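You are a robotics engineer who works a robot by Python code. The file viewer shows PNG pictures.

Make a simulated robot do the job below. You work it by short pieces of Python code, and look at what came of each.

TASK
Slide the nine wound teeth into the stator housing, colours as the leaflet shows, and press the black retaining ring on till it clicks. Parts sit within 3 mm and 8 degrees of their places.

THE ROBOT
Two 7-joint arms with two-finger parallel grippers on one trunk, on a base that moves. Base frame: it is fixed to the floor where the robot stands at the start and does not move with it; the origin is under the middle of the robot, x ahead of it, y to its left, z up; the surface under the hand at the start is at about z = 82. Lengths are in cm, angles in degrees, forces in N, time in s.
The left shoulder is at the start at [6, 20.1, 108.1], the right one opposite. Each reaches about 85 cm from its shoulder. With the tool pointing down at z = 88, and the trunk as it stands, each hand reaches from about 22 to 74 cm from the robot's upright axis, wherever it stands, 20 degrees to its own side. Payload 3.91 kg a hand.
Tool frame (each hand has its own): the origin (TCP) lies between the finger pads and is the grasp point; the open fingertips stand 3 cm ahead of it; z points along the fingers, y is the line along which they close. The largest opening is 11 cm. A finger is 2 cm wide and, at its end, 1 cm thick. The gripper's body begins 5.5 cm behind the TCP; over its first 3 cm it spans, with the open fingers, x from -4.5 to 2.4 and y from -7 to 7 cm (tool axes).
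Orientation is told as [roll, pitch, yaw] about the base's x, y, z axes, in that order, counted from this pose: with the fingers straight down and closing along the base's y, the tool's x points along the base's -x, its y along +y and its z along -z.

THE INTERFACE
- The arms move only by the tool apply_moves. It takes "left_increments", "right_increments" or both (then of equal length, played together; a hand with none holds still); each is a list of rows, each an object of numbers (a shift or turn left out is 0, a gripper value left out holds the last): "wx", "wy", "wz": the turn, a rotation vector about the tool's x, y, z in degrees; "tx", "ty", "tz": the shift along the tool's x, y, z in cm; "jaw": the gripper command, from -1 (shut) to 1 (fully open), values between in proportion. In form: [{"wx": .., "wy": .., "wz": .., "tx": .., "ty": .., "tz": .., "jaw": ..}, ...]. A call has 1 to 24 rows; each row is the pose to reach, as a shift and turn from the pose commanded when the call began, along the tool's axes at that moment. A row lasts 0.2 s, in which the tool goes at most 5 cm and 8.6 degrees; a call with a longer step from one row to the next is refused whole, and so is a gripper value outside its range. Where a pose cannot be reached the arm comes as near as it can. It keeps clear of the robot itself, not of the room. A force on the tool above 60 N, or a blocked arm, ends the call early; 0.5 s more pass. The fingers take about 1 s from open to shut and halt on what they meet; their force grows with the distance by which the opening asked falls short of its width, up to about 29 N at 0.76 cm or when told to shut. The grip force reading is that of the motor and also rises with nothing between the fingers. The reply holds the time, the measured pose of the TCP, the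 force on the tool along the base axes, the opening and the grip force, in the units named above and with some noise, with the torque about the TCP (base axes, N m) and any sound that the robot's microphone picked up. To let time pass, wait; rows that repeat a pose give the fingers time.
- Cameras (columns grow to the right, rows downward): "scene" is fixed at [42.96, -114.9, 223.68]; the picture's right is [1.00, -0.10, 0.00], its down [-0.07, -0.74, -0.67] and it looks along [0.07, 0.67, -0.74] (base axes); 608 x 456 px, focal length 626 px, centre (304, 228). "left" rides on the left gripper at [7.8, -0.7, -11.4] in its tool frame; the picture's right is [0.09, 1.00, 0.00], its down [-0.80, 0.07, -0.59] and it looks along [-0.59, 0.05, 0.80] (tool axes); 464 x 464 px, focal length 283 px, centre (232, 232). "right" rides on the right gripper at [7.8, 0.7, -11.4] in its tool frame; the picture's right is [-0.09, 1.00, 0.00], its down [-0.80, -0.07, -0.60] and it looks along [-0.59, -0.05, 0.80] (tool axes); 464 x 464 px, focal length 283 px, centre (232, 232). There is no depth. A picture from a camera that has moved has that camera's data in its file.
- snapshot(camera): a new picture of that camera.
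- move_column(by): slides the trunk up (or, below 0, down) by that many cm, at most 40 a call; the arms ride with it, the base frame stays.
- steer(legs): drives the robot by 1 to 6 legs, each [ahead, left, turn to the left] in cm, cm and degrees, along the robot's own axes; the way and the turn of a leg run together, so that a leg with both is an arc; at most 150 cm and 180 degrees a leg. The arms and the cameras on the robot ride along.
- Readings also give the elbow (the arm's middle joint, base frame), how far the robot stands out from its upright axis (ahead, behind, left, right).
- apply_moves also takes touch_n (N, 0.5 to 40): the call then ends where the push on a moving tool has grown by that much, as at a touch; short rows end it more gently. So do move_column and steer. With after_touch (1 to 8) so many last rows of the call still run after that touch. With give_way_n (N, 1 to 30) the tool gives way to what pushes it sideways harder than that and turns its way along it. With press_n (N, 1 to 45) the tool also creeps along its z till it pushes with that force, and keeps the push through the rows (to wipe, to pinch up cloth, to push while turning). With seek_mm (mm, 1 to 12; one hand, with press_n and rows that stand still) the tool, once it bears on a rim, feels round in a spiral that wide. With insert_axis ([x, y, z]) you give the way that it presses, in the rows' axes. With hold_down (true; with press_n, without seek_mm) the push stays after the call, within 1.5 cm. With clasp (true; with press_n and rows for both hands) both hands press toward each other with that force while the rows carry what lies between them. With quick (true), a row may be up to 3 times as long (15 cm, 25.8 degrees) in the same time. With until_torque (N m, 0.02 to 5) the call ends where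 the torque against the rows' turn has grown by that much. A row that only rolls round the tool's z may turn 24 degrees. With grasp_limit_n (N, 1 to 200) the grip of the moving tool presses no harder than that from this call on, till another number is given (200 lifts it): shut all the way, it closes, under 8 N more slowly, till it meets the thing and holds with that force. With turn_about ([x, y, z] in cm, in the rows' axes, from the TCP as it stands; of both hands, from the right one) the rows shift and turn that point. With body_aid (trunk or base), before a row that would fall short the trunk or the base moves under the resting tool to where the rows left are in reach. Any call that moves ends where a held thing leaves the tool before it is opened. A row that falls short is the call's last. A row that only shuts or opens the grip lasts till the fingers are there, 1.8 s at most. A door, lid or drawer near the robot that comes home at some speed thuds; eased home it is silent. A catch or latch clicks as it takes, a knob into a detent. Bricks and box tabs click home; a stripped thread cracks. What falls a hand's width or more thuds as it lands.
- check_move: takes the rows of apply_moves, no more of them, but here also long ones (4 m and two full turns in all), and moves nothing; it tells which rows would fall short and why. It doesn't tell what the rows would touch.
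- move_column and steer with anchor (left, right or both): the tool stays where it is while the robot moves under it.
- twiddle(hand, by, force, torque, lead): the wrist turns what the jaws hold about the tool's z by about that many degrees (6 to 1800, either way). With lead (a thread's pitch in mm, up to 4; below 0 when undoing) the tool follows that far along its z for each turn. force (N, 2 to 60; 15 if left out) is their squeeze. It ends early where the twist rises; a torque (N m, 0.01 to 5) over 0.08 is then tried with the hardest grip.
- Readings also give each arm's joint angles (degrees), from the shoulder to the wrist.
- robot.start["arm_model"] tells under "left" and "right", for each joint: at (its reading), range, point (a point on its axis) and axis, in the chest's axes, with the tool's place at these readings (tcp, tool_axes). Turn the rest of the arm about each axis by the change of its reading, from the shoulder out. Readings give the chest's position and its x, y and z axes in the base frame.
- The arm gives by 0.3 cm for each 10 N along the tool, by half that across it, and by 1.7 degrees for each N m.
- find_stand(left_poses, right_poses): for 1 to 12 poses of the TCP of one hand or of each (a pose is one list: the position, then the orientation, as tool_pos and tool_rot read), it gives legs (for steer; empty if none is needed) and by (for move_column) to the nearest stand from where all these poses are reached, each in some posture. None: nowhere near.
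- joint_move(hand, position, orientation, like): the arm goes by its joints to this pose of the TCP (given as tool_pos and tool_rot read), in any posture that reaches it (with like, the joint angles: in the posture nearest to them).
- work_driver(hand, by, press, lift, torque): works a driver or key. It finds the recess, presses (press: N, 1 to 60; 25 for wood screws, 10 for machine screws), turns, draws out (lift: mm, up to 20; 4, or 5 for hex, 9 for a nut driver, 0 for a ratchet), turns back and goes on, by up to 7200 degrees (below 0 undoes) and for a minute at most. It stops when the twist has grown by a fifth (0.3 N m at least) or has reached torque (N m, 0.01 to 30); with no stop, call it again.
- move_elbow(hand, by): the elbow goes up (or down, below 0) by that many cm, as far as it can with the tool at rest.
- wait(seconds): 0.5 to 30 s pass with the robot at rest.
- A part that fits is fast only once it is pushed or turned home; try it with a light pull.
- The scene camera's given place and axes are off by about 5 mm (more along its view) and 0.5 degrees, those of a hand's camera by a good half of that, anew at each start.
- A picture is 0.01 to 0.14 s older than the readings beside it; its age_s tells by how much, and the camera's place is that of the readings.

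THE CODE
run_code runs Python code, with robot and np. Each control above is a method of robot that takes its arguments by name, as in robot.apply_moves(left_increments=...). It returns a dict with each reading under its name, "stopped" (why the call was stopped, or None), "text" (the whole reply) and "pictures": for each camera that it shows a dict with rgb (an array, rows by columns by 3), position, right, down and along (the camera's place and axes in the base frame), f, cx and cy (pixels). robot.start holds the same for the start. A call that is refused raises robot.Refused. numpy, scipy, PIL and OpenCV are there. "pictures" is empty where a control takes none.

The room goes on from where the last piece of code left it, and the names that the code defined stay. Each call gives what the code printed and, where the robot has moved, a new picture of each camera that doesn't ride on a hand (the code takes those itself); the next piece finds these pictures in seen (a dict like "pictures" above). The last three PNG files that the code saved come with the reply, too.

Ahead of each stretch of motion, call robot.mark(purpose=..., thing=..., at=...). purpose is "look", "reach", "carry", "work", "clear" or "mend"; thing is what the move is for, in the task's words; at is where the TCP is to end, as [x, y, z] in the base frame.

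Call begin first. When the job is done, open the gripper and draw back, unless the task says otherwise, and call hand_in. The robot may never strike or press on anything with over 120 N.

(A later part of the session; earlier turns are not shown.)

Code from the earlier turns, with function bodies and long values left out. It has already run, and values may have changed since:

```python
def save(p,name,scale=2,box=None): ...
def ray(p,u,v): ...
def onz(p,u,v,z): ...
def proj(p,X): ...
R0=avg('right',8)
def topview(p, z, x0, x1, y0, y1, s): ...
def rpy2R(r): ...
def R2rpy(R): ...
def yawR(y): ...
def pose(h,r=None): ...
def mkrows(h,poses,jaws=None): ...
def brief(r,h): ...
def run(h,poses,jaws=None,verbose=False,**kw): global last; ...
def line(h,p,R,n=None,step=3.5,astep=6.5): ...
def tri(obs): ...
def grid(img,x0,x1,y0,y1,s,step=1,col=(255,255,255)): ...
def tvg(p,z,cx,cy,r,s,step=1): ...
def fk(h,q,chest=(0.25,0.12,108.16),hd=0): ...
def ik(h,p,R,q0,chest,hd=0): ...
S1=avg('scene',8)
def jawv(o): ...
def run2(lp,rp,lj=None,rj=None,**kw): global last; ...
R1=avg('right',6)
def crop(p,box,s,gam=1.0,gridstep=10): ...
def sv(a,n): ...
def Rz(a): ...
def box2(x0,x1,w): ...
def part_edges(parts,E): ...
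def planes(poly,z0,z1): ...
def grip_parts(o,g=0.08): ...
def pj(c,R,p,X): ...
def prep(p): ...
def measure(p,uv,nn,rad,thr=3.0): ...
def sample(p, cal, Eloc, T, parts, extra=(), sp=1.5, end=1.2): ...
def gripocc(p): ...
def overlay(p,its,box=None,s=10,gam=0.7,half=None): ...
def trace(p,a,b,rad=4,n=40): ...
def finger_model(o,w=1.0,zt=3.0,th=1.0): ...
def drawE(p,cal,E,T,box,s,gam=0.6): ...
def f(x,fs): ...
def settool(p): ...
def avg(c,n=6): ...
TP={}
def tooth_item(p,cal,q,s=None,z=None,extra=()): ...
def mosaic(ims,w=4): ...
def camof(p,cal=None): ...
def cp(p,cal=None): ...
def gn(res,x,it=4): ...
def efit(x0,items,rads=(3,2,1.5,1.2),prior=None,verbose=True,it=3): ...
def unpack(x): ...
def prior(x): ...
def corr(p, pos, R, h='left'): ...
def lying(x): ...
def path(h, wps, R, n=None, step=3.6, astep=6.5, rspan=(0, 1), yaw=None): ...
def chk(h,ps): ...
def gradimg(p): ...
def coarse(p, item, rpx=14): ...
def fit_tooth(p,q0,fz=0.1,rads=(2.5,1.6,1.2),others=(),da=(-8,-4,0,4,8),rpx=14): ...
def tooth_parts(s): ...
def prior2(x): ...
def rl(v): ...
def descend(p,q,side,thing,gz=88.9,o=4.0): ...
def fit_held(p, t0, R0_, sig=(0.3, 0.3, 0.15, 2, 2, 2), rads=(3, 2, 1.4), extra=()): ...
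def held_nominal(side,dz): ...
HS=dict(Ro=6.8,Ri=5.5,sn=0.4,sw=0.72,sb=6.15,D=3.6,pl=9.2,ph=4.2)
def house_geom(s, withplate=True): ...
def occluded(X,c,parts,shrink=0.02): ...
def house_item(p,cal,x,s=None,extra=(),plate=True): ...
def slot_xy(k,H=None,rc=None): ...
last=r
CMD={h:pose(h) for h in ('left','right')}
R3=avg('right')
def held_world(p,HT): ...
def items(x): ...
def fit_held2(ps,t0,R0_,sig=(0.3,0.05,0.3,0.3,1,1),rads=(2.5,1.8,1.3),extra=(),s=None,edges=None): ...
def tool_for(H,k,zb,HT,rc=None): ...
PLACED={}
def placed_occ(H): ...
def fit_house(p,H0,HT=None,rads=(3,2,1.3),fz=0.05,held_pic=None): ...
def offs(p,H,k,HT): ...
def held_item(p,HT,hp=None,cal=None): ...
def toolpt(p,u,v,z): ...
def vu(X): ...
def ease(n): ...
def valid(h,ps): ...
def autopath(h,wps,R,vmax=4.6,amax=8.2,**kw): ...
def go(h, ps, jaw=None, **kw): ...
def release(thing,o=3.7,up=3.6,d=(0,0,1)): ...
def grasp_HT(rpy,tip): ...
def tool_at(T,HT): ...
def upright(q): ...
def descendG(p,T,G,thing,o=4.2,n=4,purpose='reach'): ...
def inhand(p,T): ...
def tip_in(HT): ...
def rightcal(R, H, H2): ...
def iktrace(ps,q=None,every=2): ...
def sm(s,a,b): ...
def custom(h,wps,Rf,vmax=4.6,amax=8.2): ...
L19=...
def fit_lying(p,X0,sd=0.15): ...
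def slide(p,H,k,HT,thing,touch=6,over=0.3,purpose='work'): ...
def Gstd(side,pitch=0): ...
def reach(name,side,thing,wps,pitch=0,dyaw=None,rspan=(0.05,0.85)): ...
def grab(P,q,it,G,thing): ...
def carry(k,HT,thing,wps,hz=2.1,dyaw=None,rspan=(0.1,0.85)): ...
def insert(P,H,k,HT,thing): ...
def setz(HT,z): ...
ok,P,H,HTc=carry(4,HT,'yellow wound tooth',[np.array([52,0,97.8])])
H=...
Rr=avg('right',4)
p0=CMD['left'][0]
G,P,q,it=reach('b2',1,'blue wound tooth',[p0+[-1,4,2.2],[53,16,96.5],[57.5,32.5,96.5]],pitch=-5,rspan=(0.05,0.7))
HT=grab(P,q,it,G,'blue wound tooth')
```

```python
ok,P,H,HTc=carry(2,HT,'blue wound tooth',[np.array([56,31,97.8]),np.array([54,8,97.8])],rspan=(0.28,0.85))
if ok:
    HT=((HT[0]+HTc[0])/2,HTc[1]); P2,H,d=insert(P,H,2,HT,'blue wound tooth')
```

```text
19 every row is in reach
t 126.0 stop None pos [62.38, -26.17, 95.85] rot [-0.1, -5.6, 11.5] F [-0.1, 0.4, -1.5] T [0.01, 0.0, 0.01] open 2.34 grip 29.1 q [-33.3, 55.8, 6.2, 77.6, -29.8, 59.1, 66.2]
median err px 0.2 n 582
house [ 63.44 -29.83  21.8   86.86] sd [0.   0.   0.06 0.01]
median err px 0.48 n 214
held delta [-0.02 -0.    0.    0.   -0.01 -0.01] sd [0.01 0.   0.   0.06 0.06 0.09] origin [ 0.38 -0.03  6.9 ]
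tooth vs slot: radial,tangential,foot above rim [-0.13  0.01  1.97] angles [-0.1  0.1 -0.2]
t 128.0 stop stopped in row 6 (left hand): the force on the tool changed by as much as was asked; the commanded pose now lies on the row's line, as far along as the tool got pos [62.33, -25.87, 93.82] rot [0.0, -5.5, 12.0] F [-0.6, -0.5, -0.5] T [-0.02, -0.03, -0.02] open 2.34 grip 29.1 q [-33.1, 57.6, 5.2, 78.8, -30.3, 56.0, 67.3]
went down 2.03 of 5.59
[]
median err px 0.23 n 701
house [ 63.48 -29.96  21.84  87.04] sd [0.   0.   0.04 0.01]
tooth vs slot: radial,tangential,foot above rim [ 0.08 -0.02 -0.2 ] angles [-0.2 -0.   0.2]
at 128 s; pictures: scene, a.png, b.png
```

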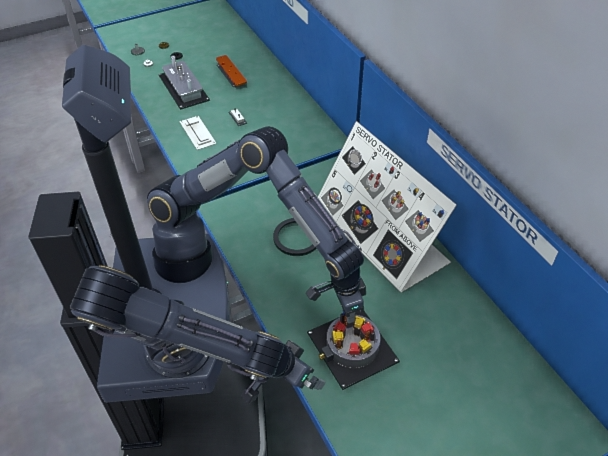

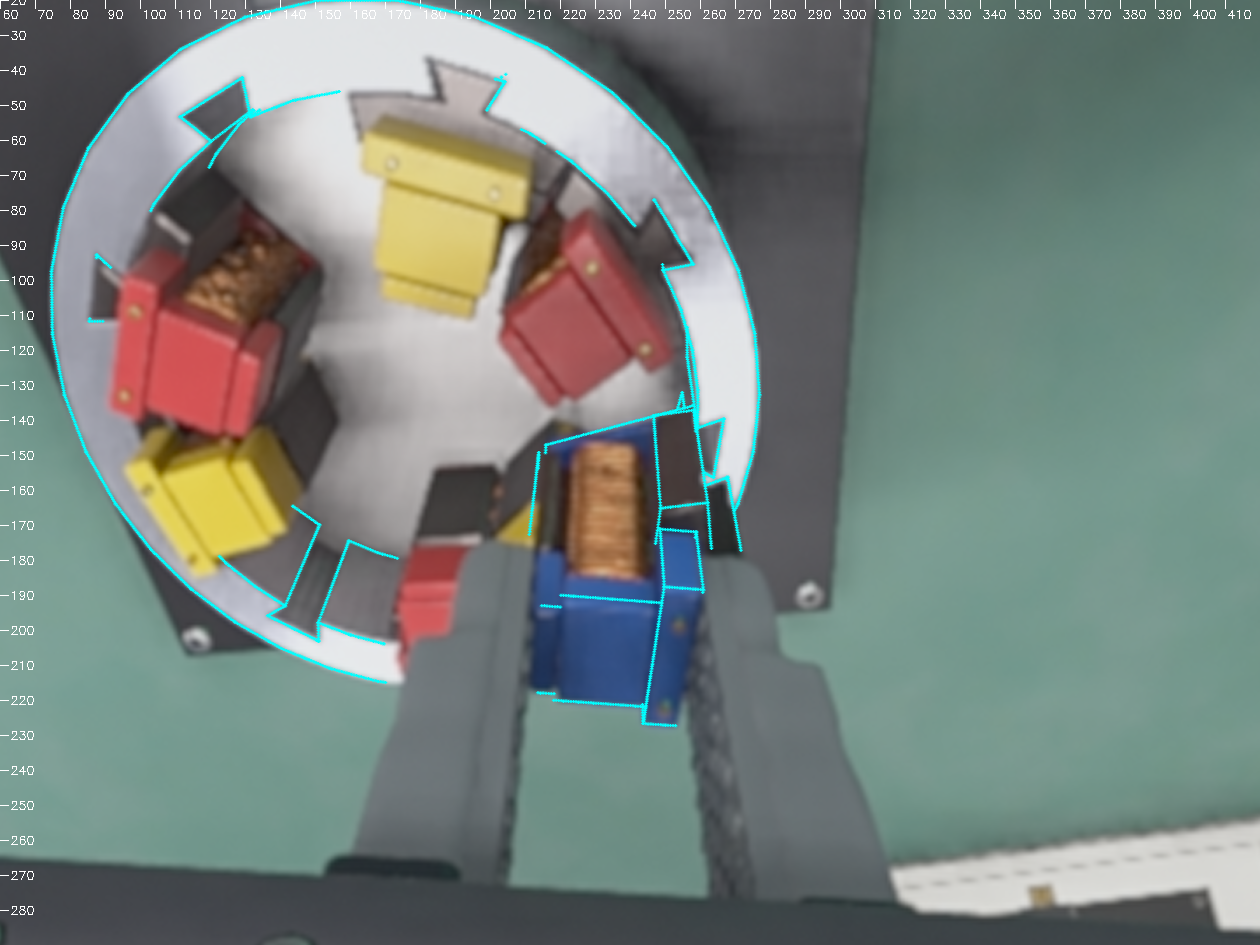

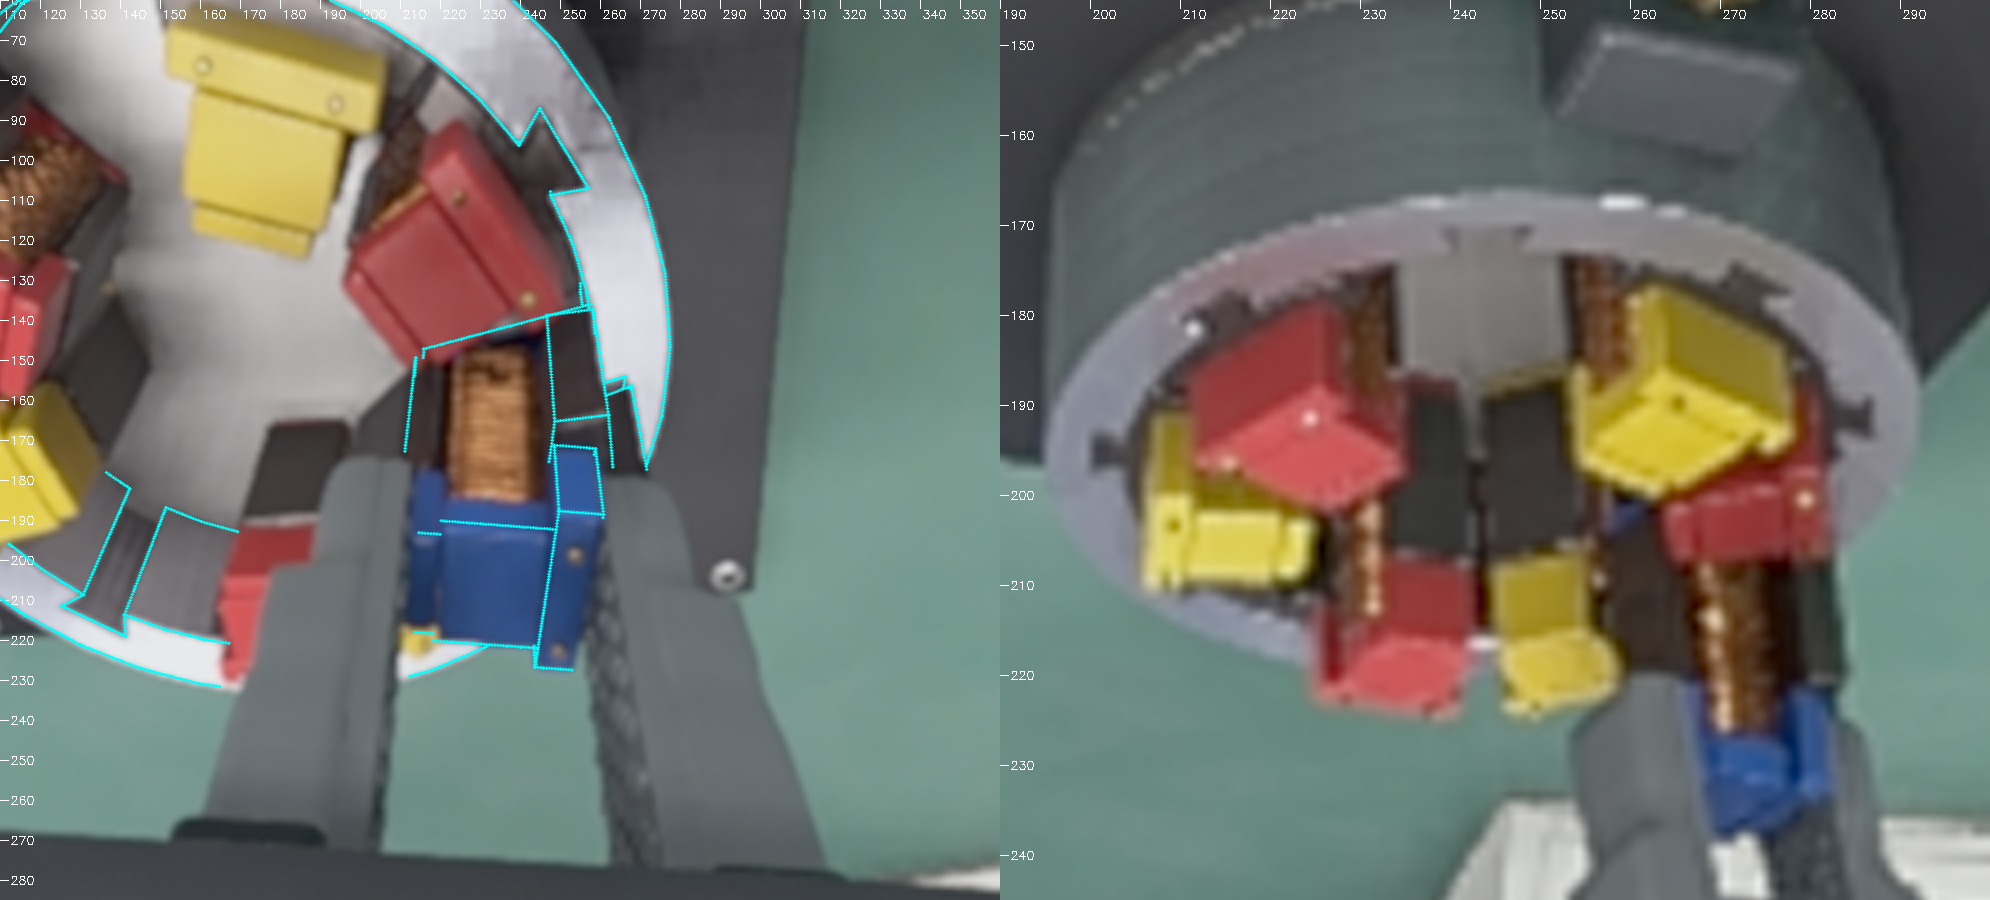

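```python
RC=4.005
def slide(p,H,k,HT,thing,touch=6,over=0.3,purpose='work'):
    pc,Rc=corr(p,*tool_for(H,k,H[3]-HS['D']-over,HT)); p0=CMD['left'][0]; dz=p0[2]-pc[2]
    foot=held_world(p,HT)[0][2]-H[3]
    zs=([-0.02,0.05,0.25,0.55] if foot<0.05 else list((foot+0.6)*np.array([0.1,0.35,0.65,1])))
    zs=zs+list(np.linspace(zs[-1],dz,8)[1:])
    ps=[(np.r_[pc[:2],p0[2]-z],Rc) for z in zs]
    robot.mark(purpose=purpose,thing=thing,at=rl(pc+[0,0,over]))
    z0=last['left_tool_pos'][2]
    r=run('left',ps,touch_n=touch)
    print('went down',round(z0-r['left_tool_pos'][2],2),'of',round(dz-over,2)); 
    print([l for l in r['text'].split('\n') if 'sound' in l.lower() or 'heard' in l.lower() or 'click' in l.lower()])
    return r
P2,H,d=insert(P2,H,2,HT,'blue wound tooth')
```

```text
t 129.4 stop stopped in row 5 (left hand): the force on the tool changed by as much as was asked; the commanded pose now lies on the row's line, as far along as the tool got pos [62.33, -25.87, 93.82] rot [0.0, -5.6, 11.5] F [-0.2, -1.0, -0.8] T [-0.02, -0.01, -0.02] open 2.34 grip 29.4 q [-33.1, 57.6, 5.3, 78.8, -30.3, 56.0, 66.7]
went down 0.0 of 3.42
[]
median err px 0.2 n 685
house [ 63.47 -29.99  21.82  86.99] sd [0.   0.   0.05 0.01]
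tooth vs slot: radial,tangential,foot above rim [ 0.11 -0.02 -0.21] angles [-0.  -0.1 -0.3]
at 129 s; pictures: scene, b.png
```

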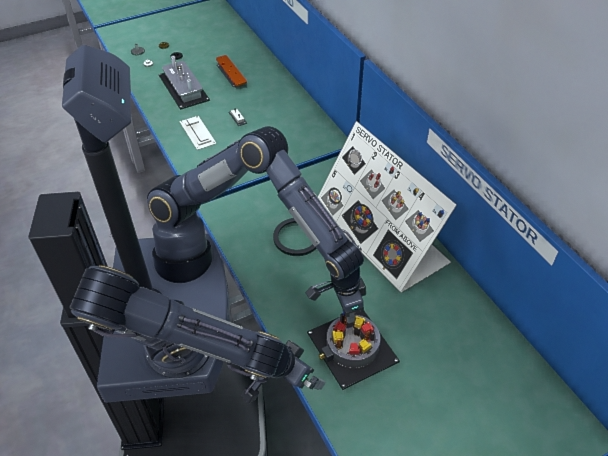

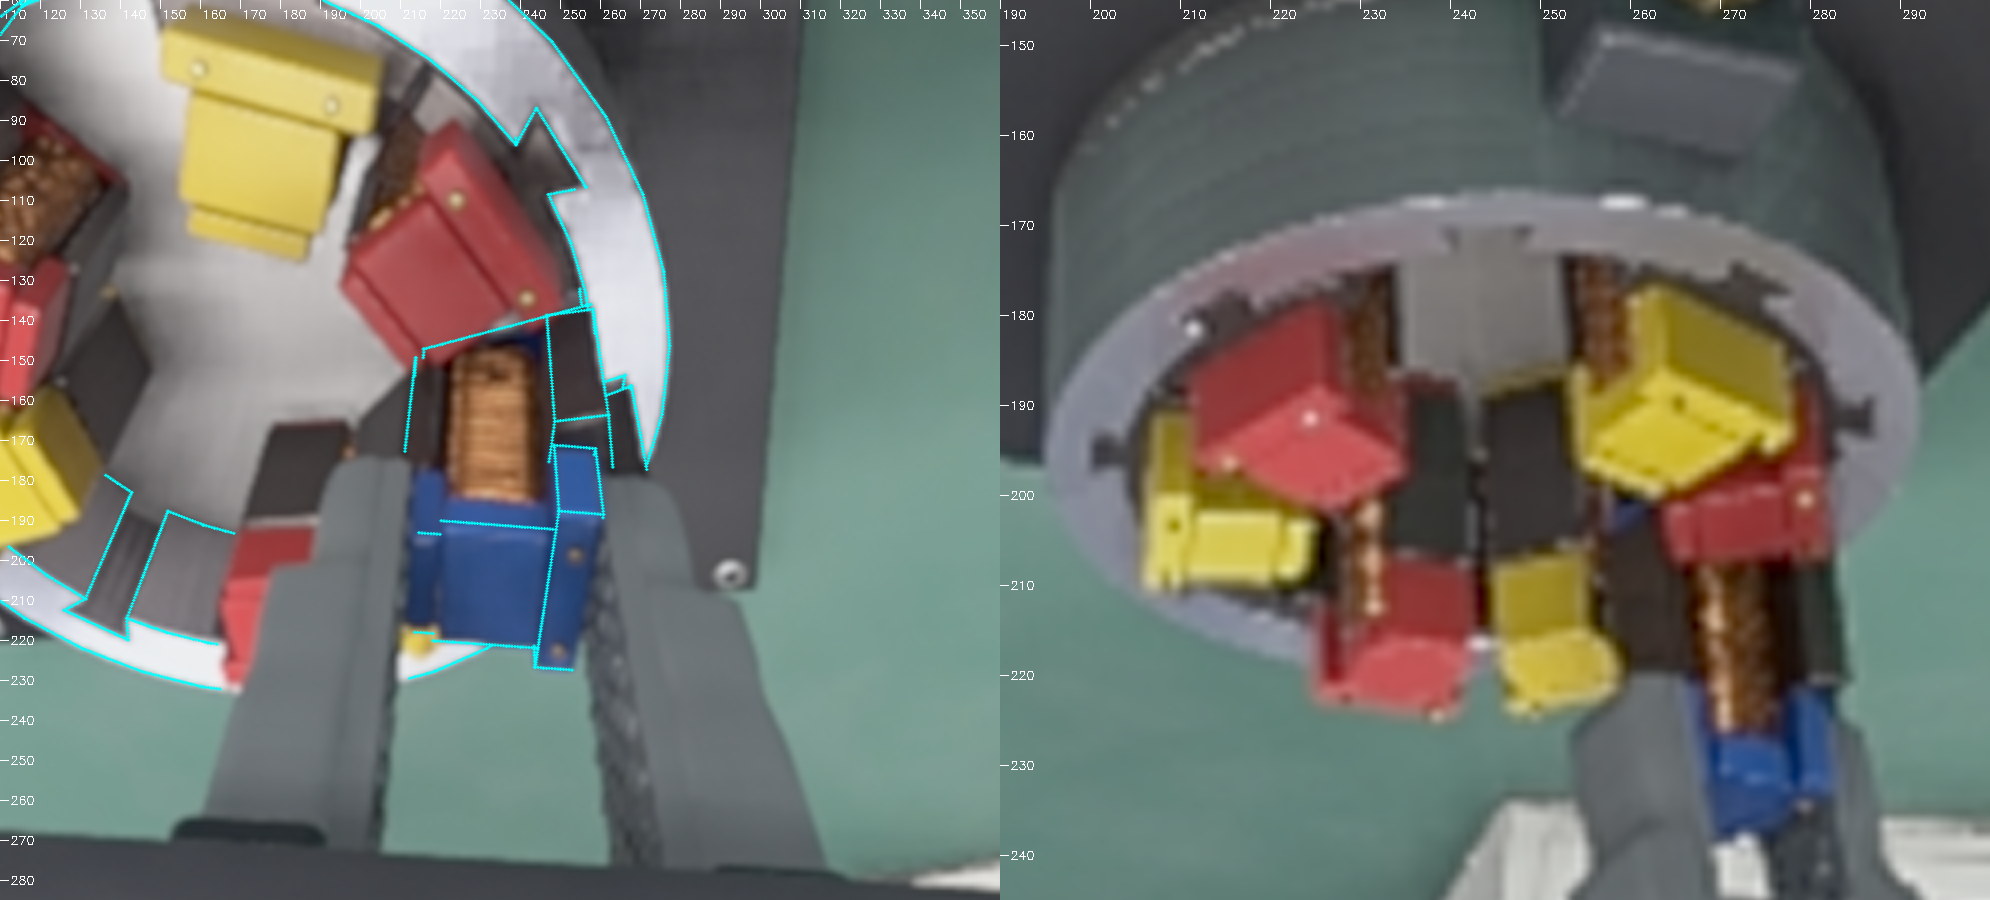

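```python
a=np.hstack([crop(P2,(245,135,285,175),14,.6),overlay(P2,[held_item(P2,HT),house_item(P2,None,H,plate=False)],box=(245,135,285,175),s=14,gam=.6)])
pc,Rc=corr(P2,*tool_for(H,2,H[3]+d[2]+0.2,HT,rc=RC-0.02)); p0,Ra=CMD['left']
robot.mark(purpose='mend',thing='blue wound tooth',at=rl(pc))
r=run('left',[(np.r_[(p0[:2]+pc[:2])/2,pc[2]],Rc),(pc,Rc)])
P3=avg('left'); H,it=fit_house(P3,H,HT); d,_=offs(P3,H,2,HT)
sv(np.hstack([a,crop(P3,(245,135,285,175),14,.6)]),'a.png')
```

```text
t 130.0 stop None pos [62.27, -25.99, 93.78] rot [0.0, -5.5, 12.1] F [-0.1, 0.6, -1.3] T [-0.03, -0.03, 0.02] open 2.34 grip 28.9 q [-33.3, 57.6, 5.2, 78.5, -30.1, 56.5, 67.1]
median err px 0.2 n 694
house [ 63.42 -30.04  21.9   87.09] sd [0.   0.   0.04 0.01]
tooth vs slot: radial,tangential,foot above rim [ 0.07  0.02 -0.11] angles [ 0.  -0.   0.2]
at 130 s; pictures: scene, a.png
```

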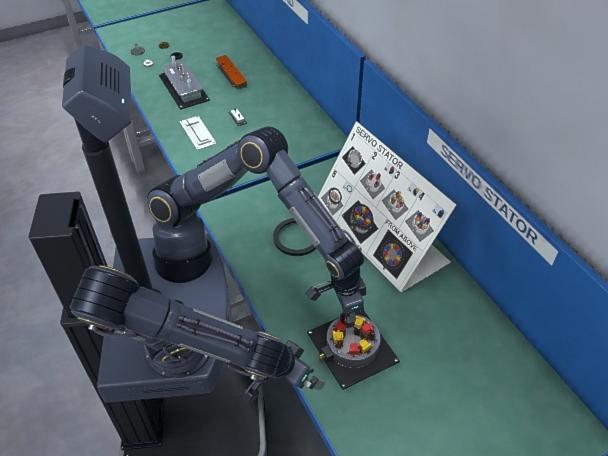

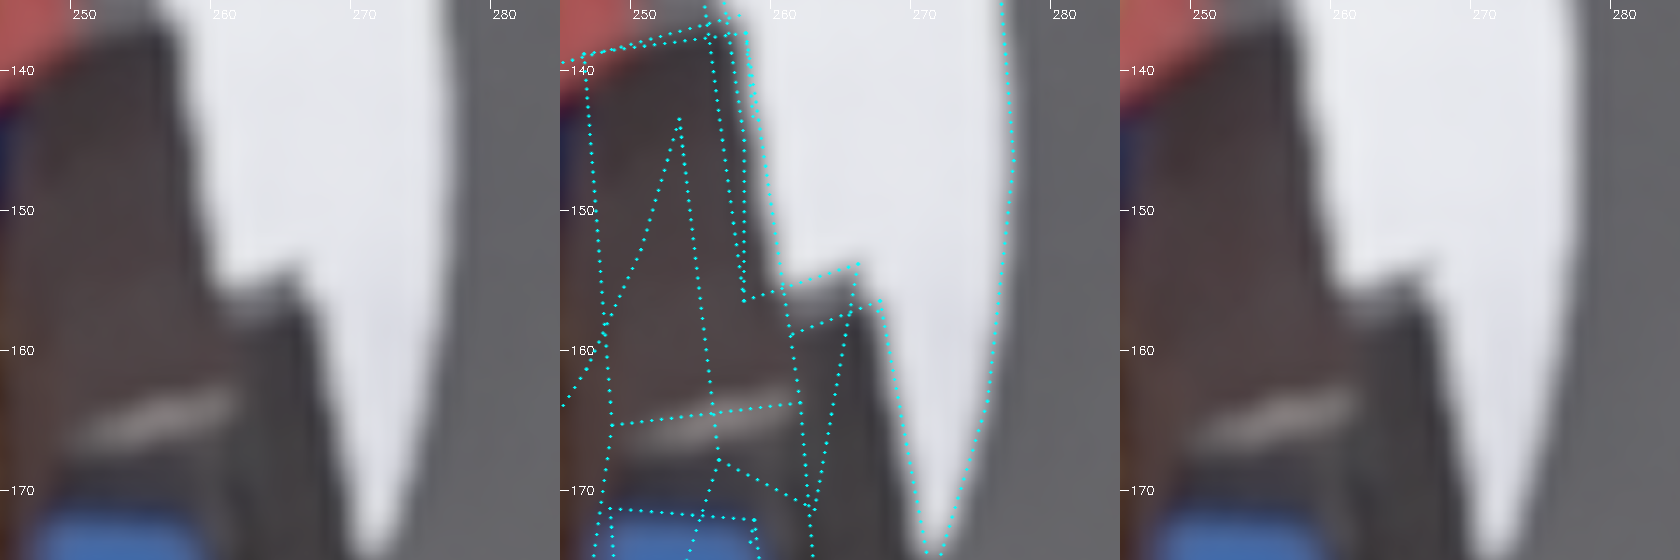

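```python
_RC=RC; RC=4.045
P2,H,d=insert(P3,H,2,HT,'blue wound tooth'); RC=_RC; offs(P2,H,2,HT)
```

```text
t 133.2 stop stopped in row 11 (left hand): the force on the tool changed by as much as was asked; the commanded pose now lies on the row's line, as far along as the tool got pos [62.31, -26.13, 90.22] rot [-0.1, -5.6, 12.1] F [-0.9, 0.3, -0.6] T [-0.04, 0.0, -0.01] open 2.34 grip 28.4 q [-33.0, 61.1, 3.9, 79.2, -30.9, 52.0, 68.1]
went down 3.56 of 3.51
[]
median err px 0.21 n 674
house [ 63.44 -30.02  21.85  86.99] sd [0.   0.   0.04 0.  ]
tooth vs slot: radial,tangential,foot above rim [-0.13  0.02 -3.59] angles [ 0.  -0.   0.2]
tooth vs slot: radial,tangential,foot above rim [-0.09  0.02 -3.59] angles [ 0.  -0.   0.2]
at 133 s; pictures: scene, b.png
```

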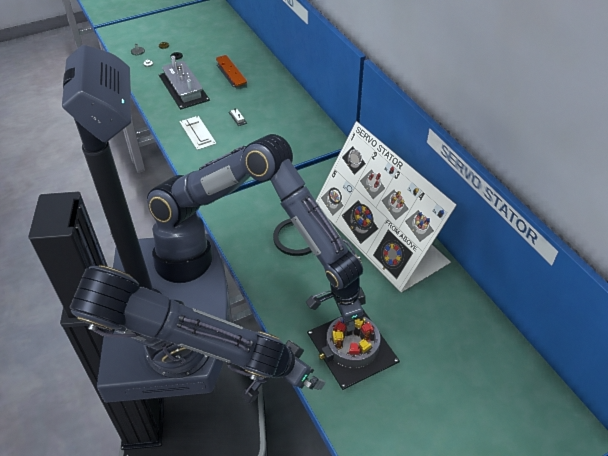

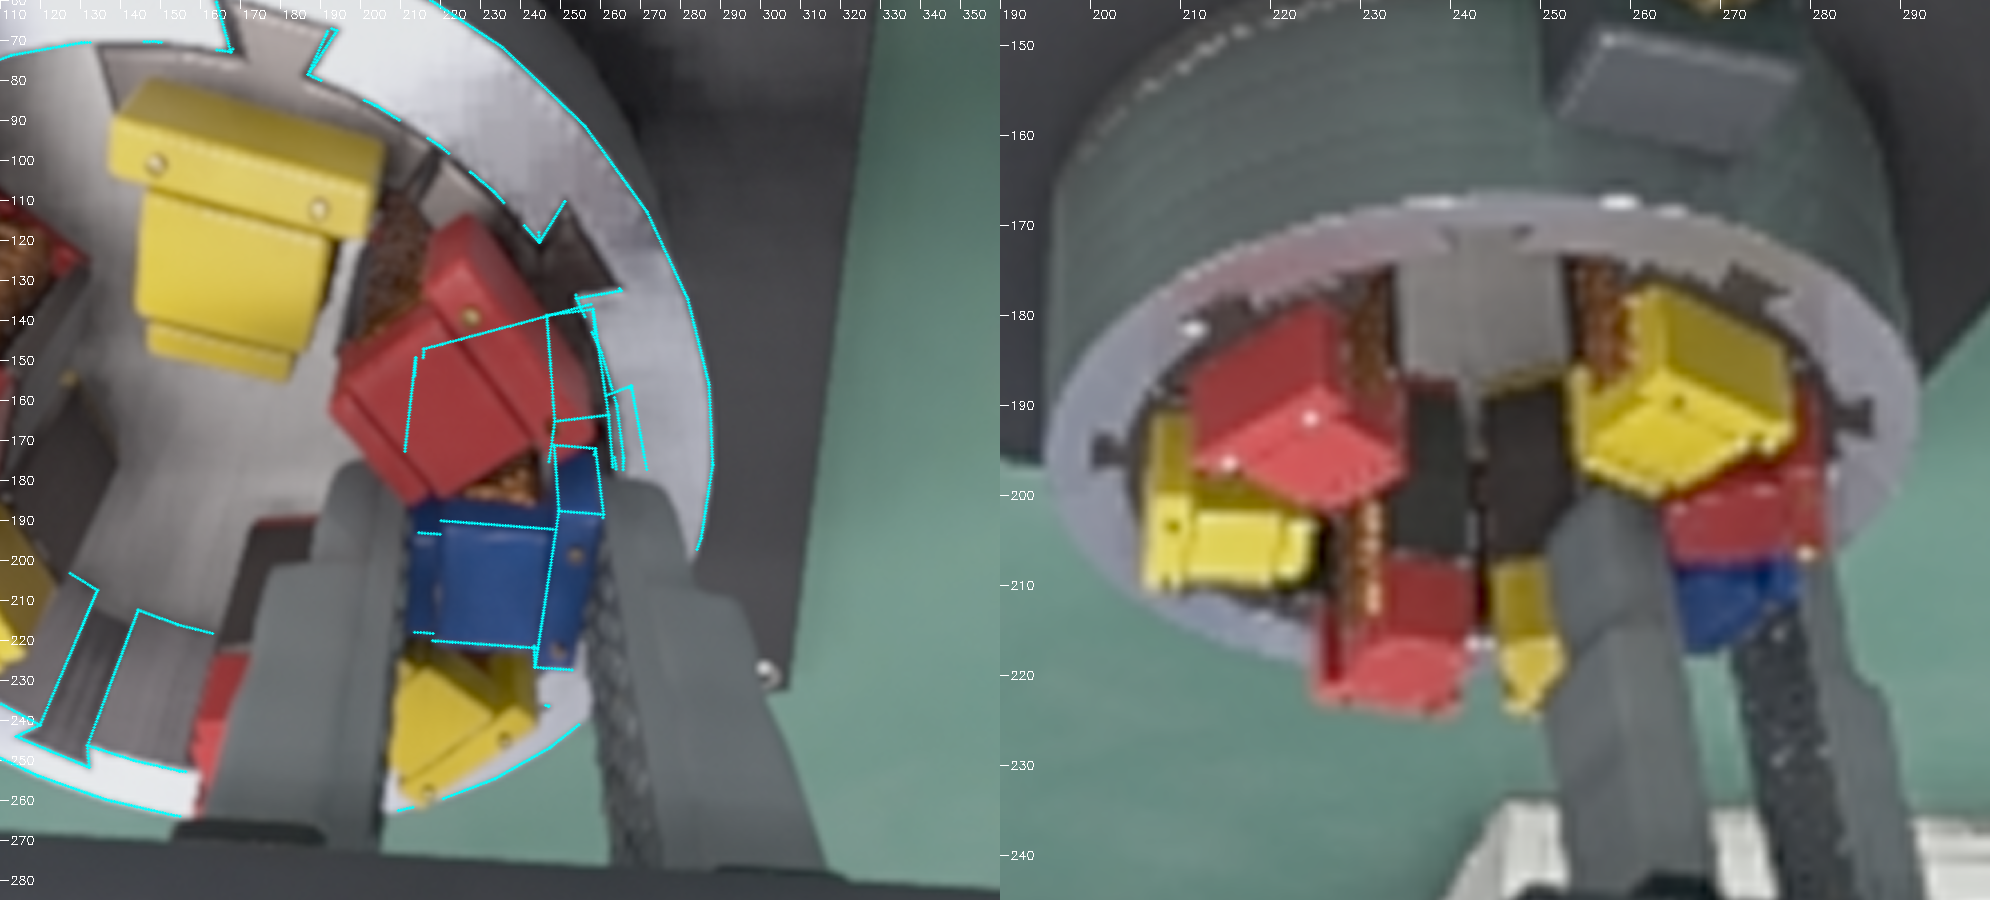

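```python
PLACED[2]='blue'; RC=4.0
r=release('blue wound tooth',o=3.3,up=3.4)
Rr=avg('right',4); sv(crop(Rr,(190,150,300,235),7,.7),'b.png')
p0=CMD['left'][0]
G,P,q,it=reach('b1',-1,'blue wound tooth',[p0+[-1,4,2.2],[54,6,95.5]])
HT=grab(P,q,it,G,'blue wound tooth')
```

```text
t 134.9 stop None pos [62.36, -26.11, 93.63] rot [-0.1, -5.5, 12.1] F [0.4, -1.0, 0.2] T [0.01, 0.04, -0.01] open 3.36 grip 0.1 q [-33.6, 57.9, 4.7, 78.3, -29.6, 56.2, 66.9]
14 every row is in reach
t 138.9 stop None pos [53.53, 23.69, 92.05] rot [-0.1, 0.0, 45.3] F [-0.2, 0.1, 0.1] T [0.0, -0.01, -0.02] open 3.96 grip 0.0 q [19.1, 24.5, -11.2, 104.9, -19.0, 42.6, 29.4]
median err px 0.37 n 303
score 10.4 shift [-0.18 -0.11]
[ 53.09  23.59 -44.72  81.97] moved [-0.15 -0.09 -0.42]
t 140.5 stop None pos [53.06, 23.52, 88.87] rot [-0.1, 0.1, 45.3] F [0.9, 0.4, -0.6] T [-0.02, 0.0, 0.0] open 3.96 grip 0.1 q [20.4, 28.1, -11.9, 106.5, -19.3, 37.2, 29.5]
median err px 0.38 n 319
score 10.1 shift [0.03 0.21]
tip error [ 0.   -0.08 -0.05] [-0.  -0.   0.1]
t 141.6 stop None pos [53.19, 23.59, 88.94] rot [0.0, 0.1, 45.3] F [-0.6, 0.0, -0.4] T [0.0, 0.0, -0.04] open 2.34 grip 29.4 q [20.4, 28.1, -11.9, 106.3, -19.3, 37.4, 29.5]
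median err px 0.4 n 215
score 9.2 shift [ 0.   -0.08]
tip in tooth (array([0.  , 0.03, 3.83]), array([-0. ,  0.1, 89.9]))
at 142 s; pictures: scene, b.png, a.png
```

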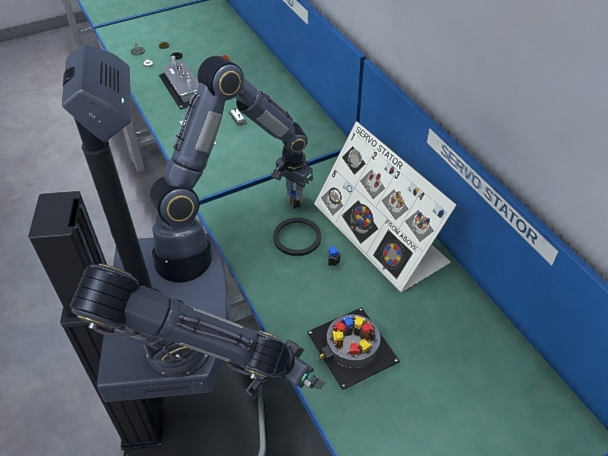

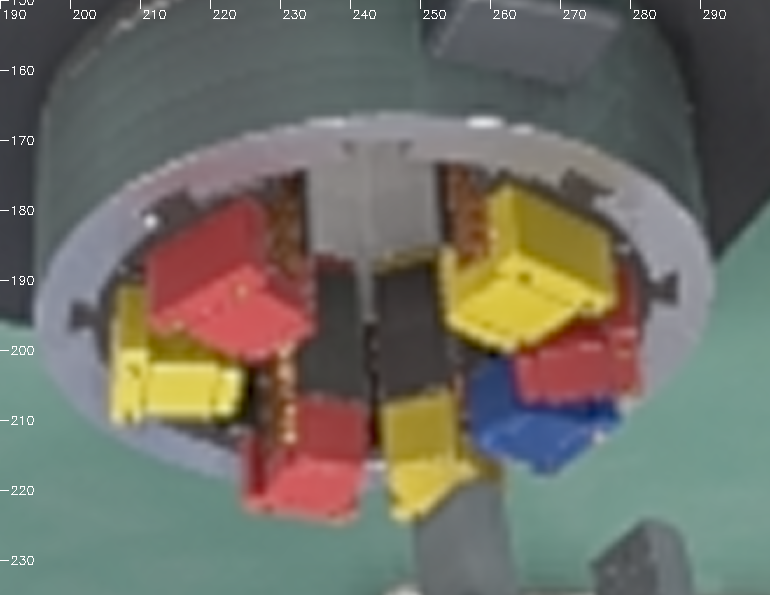

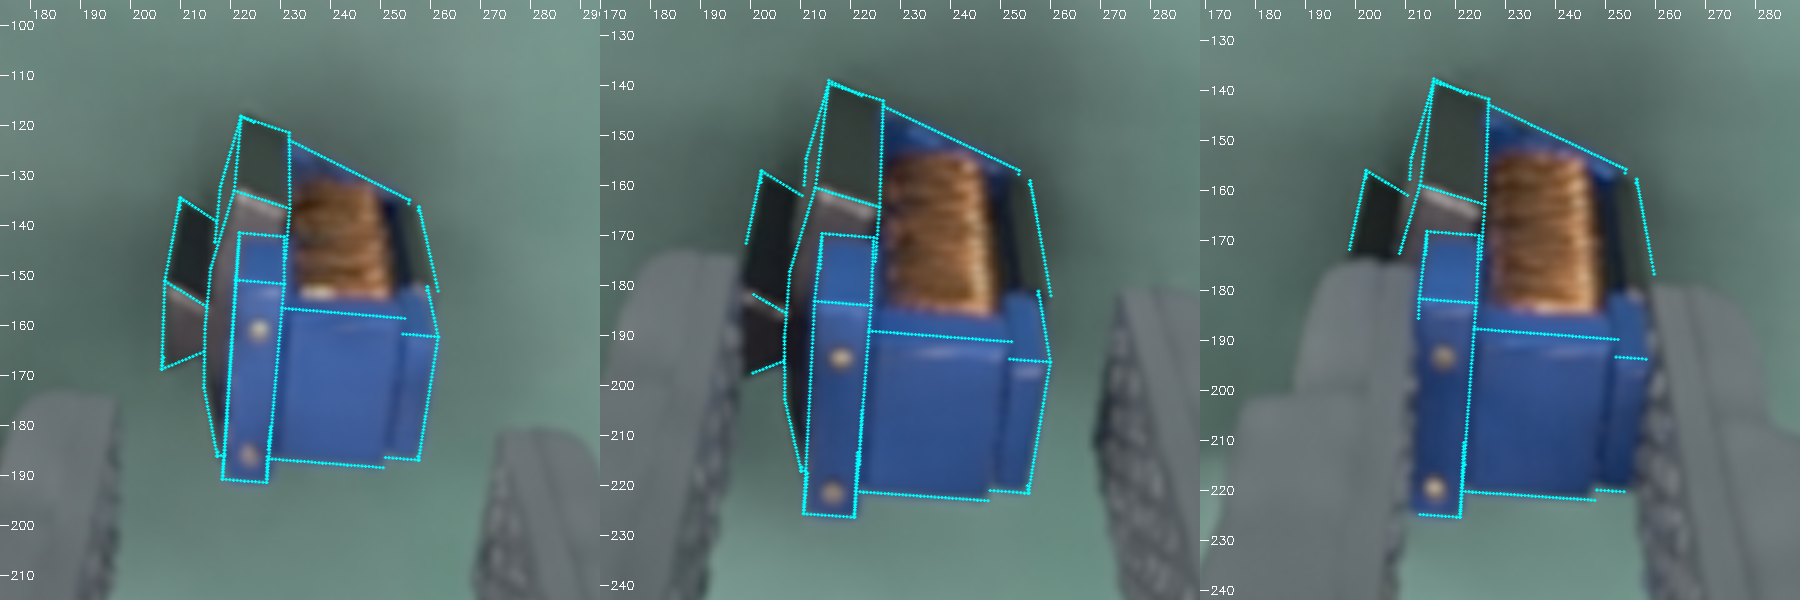

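```python
HT=setz(HT,6.88); RC=4.01
ok,P,H,HTc=carry(8,HT,'blue wound tooth',[np.array([56,0,97.8])])
if ok:
    HT=((HT[0]+HTc[0])/2,HT[1]); P2,H,d=insert(P,H,8,HT,'blue wound tooth')
```

```text
17 every row is in reach
t 146.1 stop None pos [67.3, -31.14, 96.03] rot [0.1, 0.3, 71.5] F [-0.7, 0.9, -2.0] T [-0.01, 0.01, -0.01] open 2.34 grip 29.5 q [-37.4, 69.6, -2.5, 50.1, -14.0, 72.8, 113.5]
median err px 0.21 n 546
house [ 63.4  -29.87  21.92  87.01] sd [0.   0.   0.07 0.01]
median err px 0.4 n 215
held delta [-0.01  0.01  0.   -0.05  0.    0.05] sd [0.01 0.   0.   0.06 0.06 0.09] origin [-0.01  0.02  6.88]
tooth vs slot: radial,tangential,foot above rim [ 0.05 -0.07  2.05] angles [-0.2  0.2 -0.3]
t 149.0 stop None pos [67.18, -31.26, 90.28] rot [-0.4, 0.3, 71.6] F [-1.0, 0.1, 1.8] T [0.0, 0.03, 0.0] open 2.34 grip 28.4 q [-36.5, 73.7, -3.4, 53.0, -14.3, 65.3, 114.0]
went down 5.75 of 5.67
[]
median err px 0.21 n 534
house [ 63.39 -29.79  21.9   86.93] sd [0.   0.   0.05 0.01]
tooth vs slot: radial,tangential,foot above rim [ 0.01 -0.01 -3.59] angles [-0.  -0.3 -0.2]
at 149 s; pictures: scene, a.png, b.png
```

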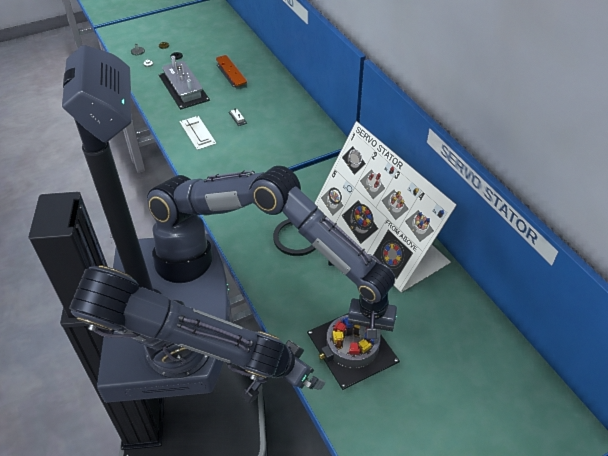

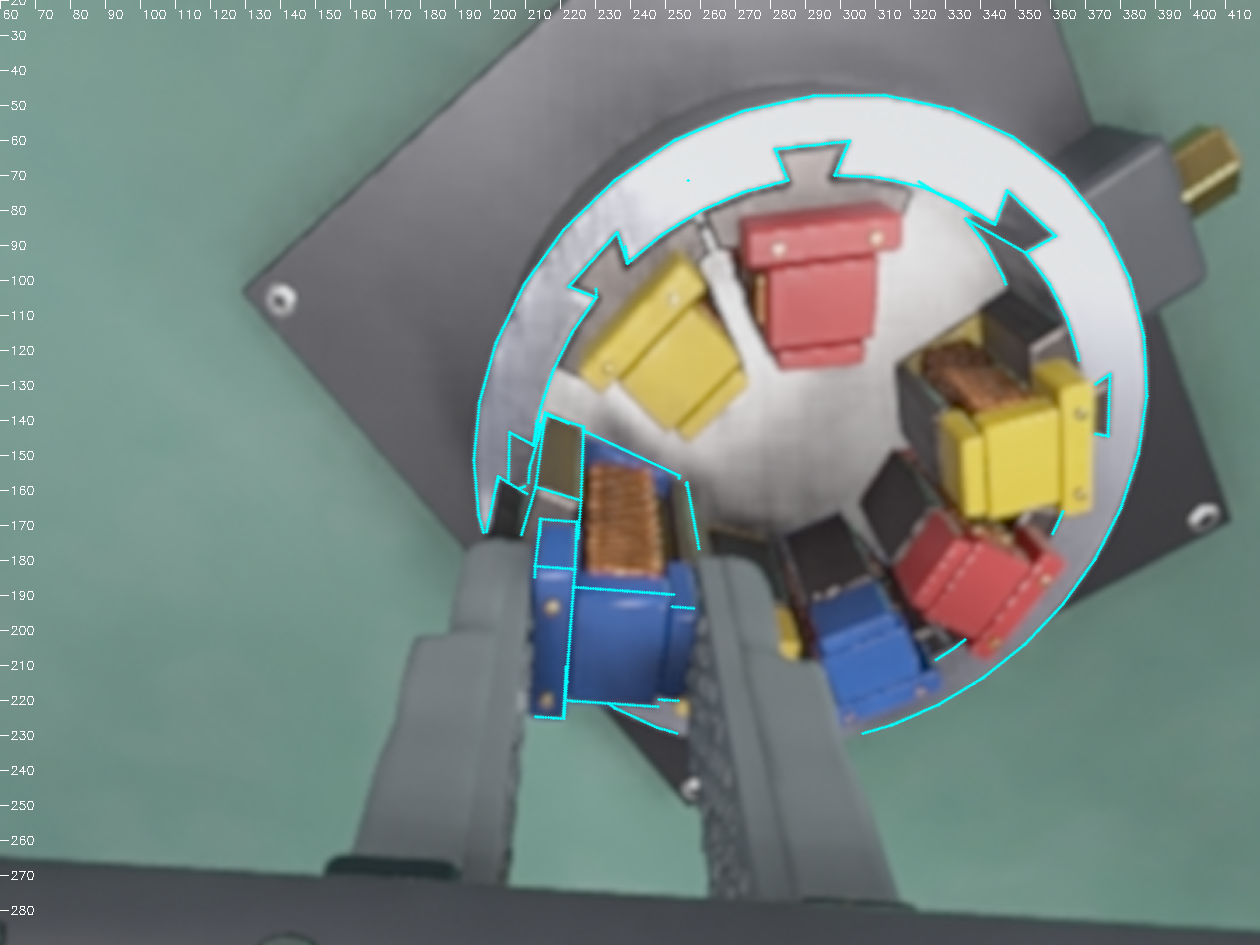

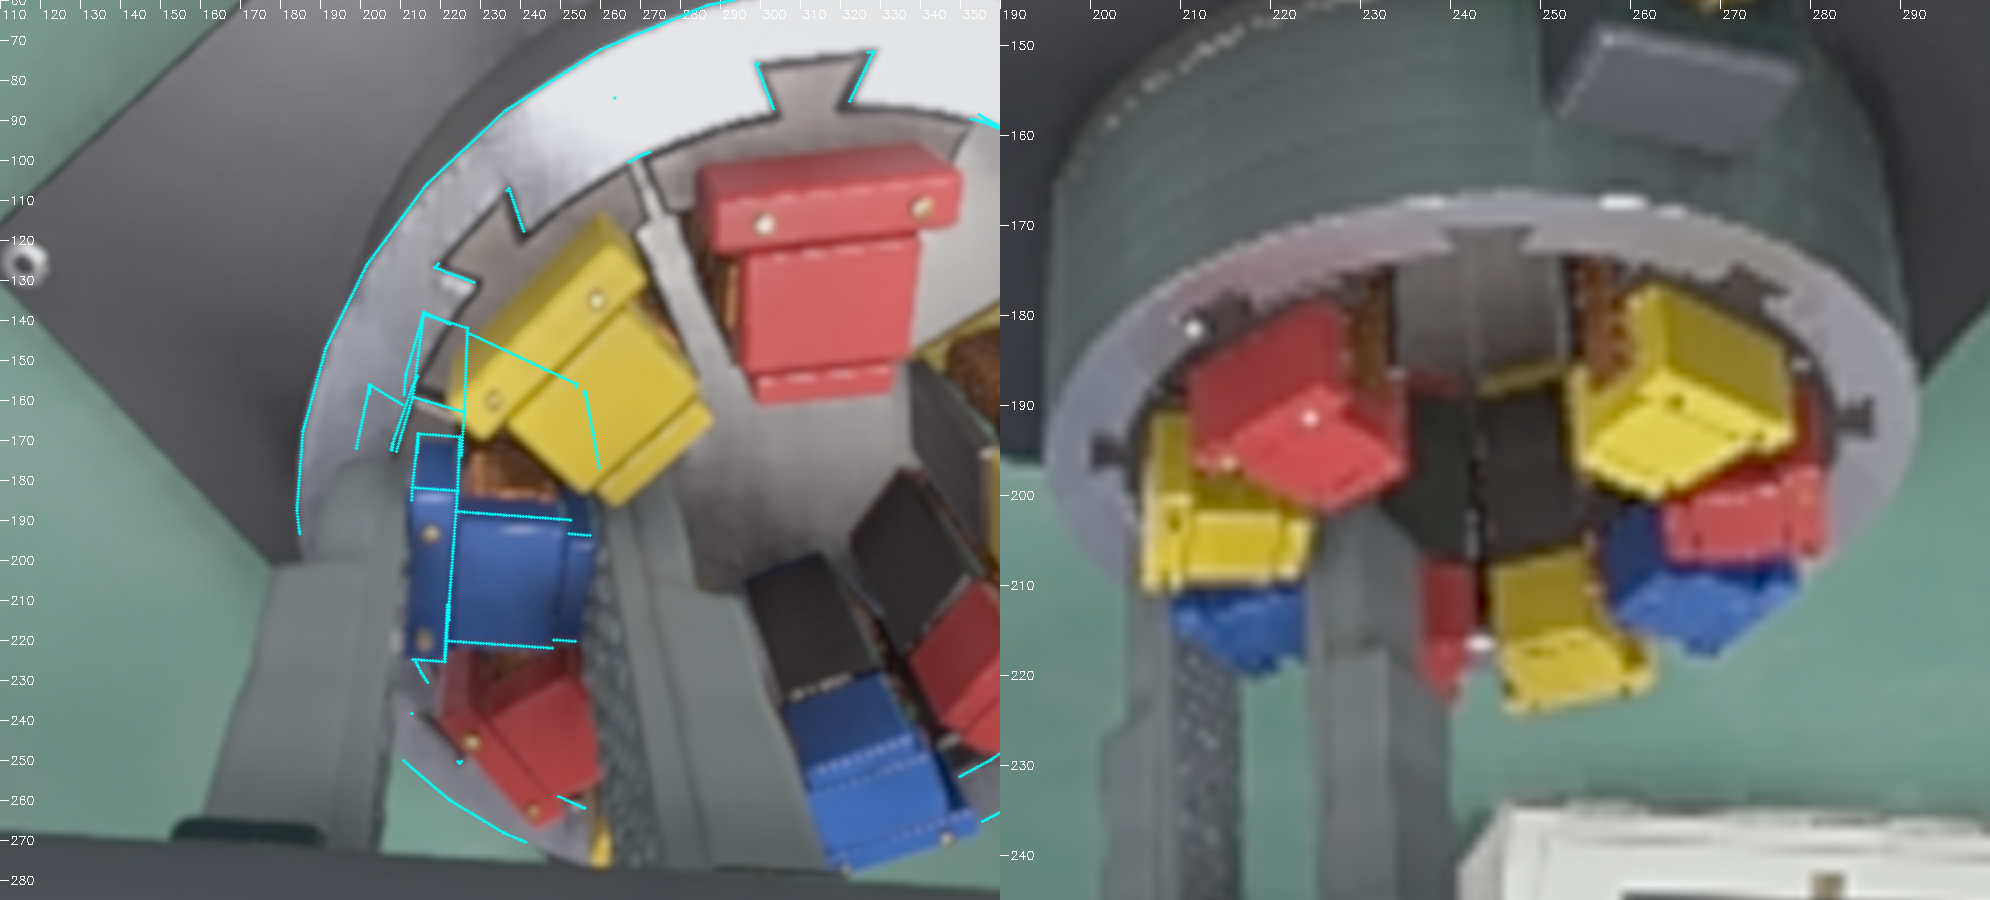

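```python
PLACED[8]='blue'
S5=avg('scene',4)
res=[]
for a in range(-130,-50,10):
    q,_=fit_tooth(R0,[62.5,-0.9,a],fz=0.01,da=(0,),rpx=5,rads=(2,1.5))
    itf=lambda x:[tooth_item(p,None,x) for p in (R0,R1,R3)]
    x=efit(q[:3],itf,rads=(2.5,1.5,1.2),verbose=False); sc=sum(coarse(i[0],i,1)[0] for i in itf(x)); res.append((sc,x)); print('>>',a,x.round(1),round(sc,1))
x=max(res,key=lambda t:t[0])[1]; its=itf(x)+[tooth_item(S1,None,x)]; TP['b3']=x
sv(np.hstack([overlay(p,its,s=11,half=22) for p in (R0,R1,R3,S1)]),'a.png')
```

```text
median err px 0.59 n 106
score 10.3 shift [-0.69 -0.16]
>> -130 [  61.8   -0.9 -127.4] 29.7
median err px 0.55 n 99
score 10.3 shift [-0.23  0.01]
>> -120 [  62.3   -0.9 -118.2] 31.8
median err px 0.56 n 98
score 10.3 shift [-0.44  0.19]
>> -110 [  61.9   -0.7 -105.3] 31.8
median err px 0.42 n 90
score 10.5 shift [-0.23  0.01]
>> -100 [ 62.1  -0.7 -84.1] 33.6
median err px 0.34 n 91
score 10.8 shift [-0.21  0.19]
>> -90 [ 62.   -0.8 -79. ] 33.9
median err px 0.31 n 100
score 11.4 shift [-0.44  0.19]
>> -80 [ 62.1  -0.8 -78.7] 33.7
median err px 0.31 n 100
score 11.4 shift [-0.67  0.2 ]
>> -70 [ 62.   -0.8 -78.7] 33.7
median err px 0.52 n 92
score 10.9 shift [-0.47 -0.17]
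>> -60 [ 62.   -1.  -50.3] 31.3
at 149 s; pictures: a.png
```

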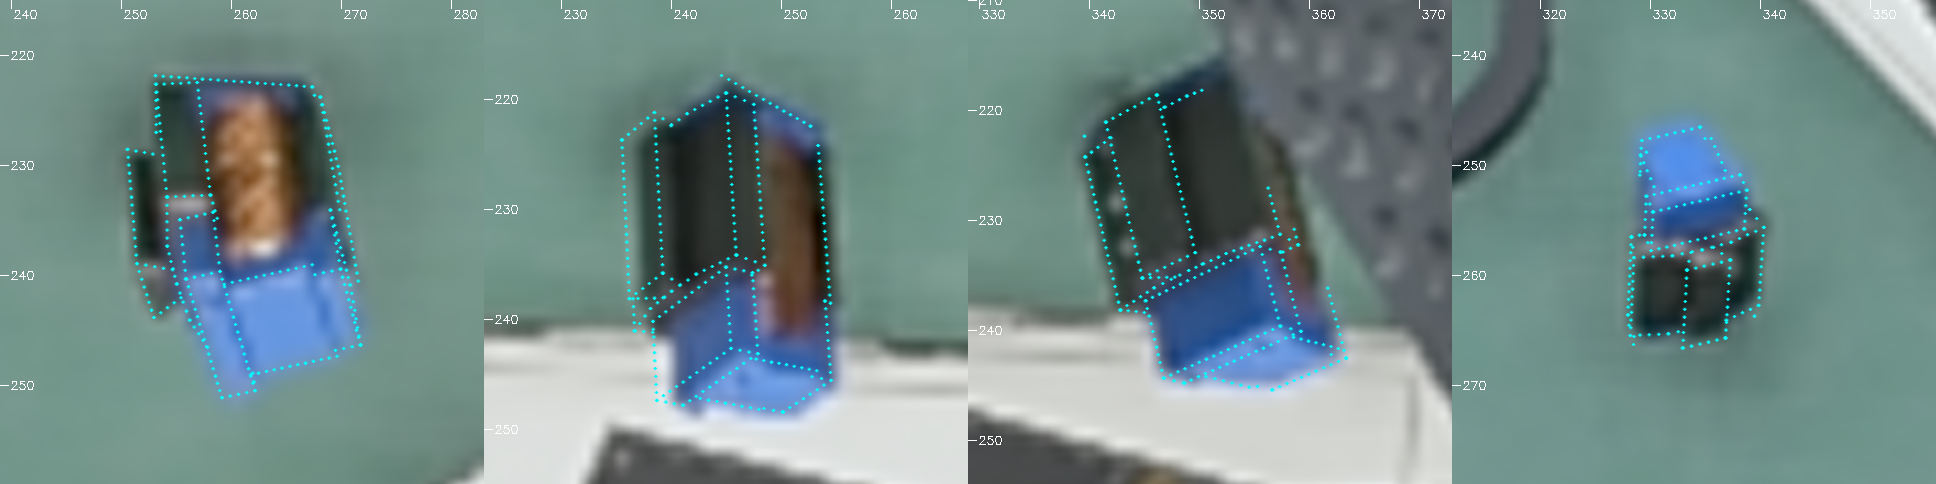

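```python
r=release('blue wound tooth',o=3.3,up=3.4)
Rr=avg('right',4); sv(crop(Rr,(190,150,300,235),7,.7),'b.png')
p0=CMD['left'][0]
G,P,q,it=reach('b3',-1,'blue wound tooth',[p0+[-1,4,1.8]]); Lb3=P
HT=grab(P,q,it,G,'blue wound tooth')
```

```text
t 150.7 stop None pos [67.32, -31.27, 93.57] rot [-0.3, 0.1, 71.6] F [-0.4, -0.3, 0.5] T [0.01, 0.0, -0.03] open 3.34 grip 0.1 q [-37.3, 71.2, -3.4, 51.8, -13.8, 69.2, 113.7]
12 every row is in reach
t 154.3 stop None pos [62.2, -0.88, 92.09] rot [-0.2, -0.1, 10.9] F [-0.4, 0.8, 0.0] T [-0.01, 0.0, -0.01] open 3.93 grip 0.0 q [-3.0, 40.0, 5.4, 98.1, -31.3, 49.0, 40.3]
median err px 0.46 n 287
score 10.8 shift [-0.03  0.12]
[ 62.06  -0.65 -76.46  81.97] moved [0.01 0.12 2.59]
t 156.1 stop None pos [61.92, -0.77, 89.13] rot [0.3, 0.1, 13.3] F [-0.4, 0.0, -0.1] T [0.0, 0.02, 0.01] open 3.93 grip 0.1 q [-3.5, 43.0, 3.0, 99.3, -32.6, 44.8, 43.8]
median err px 0.35 n 293
score 9.9 shift [-0.2 -0. ]
tip error [ 0.01 -0.08  0.2 ] [ 0.1  0.3 -0.9]
t 157.0 stop None pos [62.1, -0.63, 89.01] rot [0.2, 0.2, 14.0] F [-0.6, -0.3, 0.5] T [-0.02, 0.03, 0.05] open 2.34 grip 29.3 q [-3.3, 43.1, 3.0, 98.8, -32.2, 45.0, 44.0]
median err px 0.43 n 212
score 9.4 shift [ 0.15 -0.07]
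tip in tooth (array([-0.02,  0.05,  4.17]), array([ 0.2,  0.2, 89.7]))
at 157 s; pictures: scene, b.png, a.png
```

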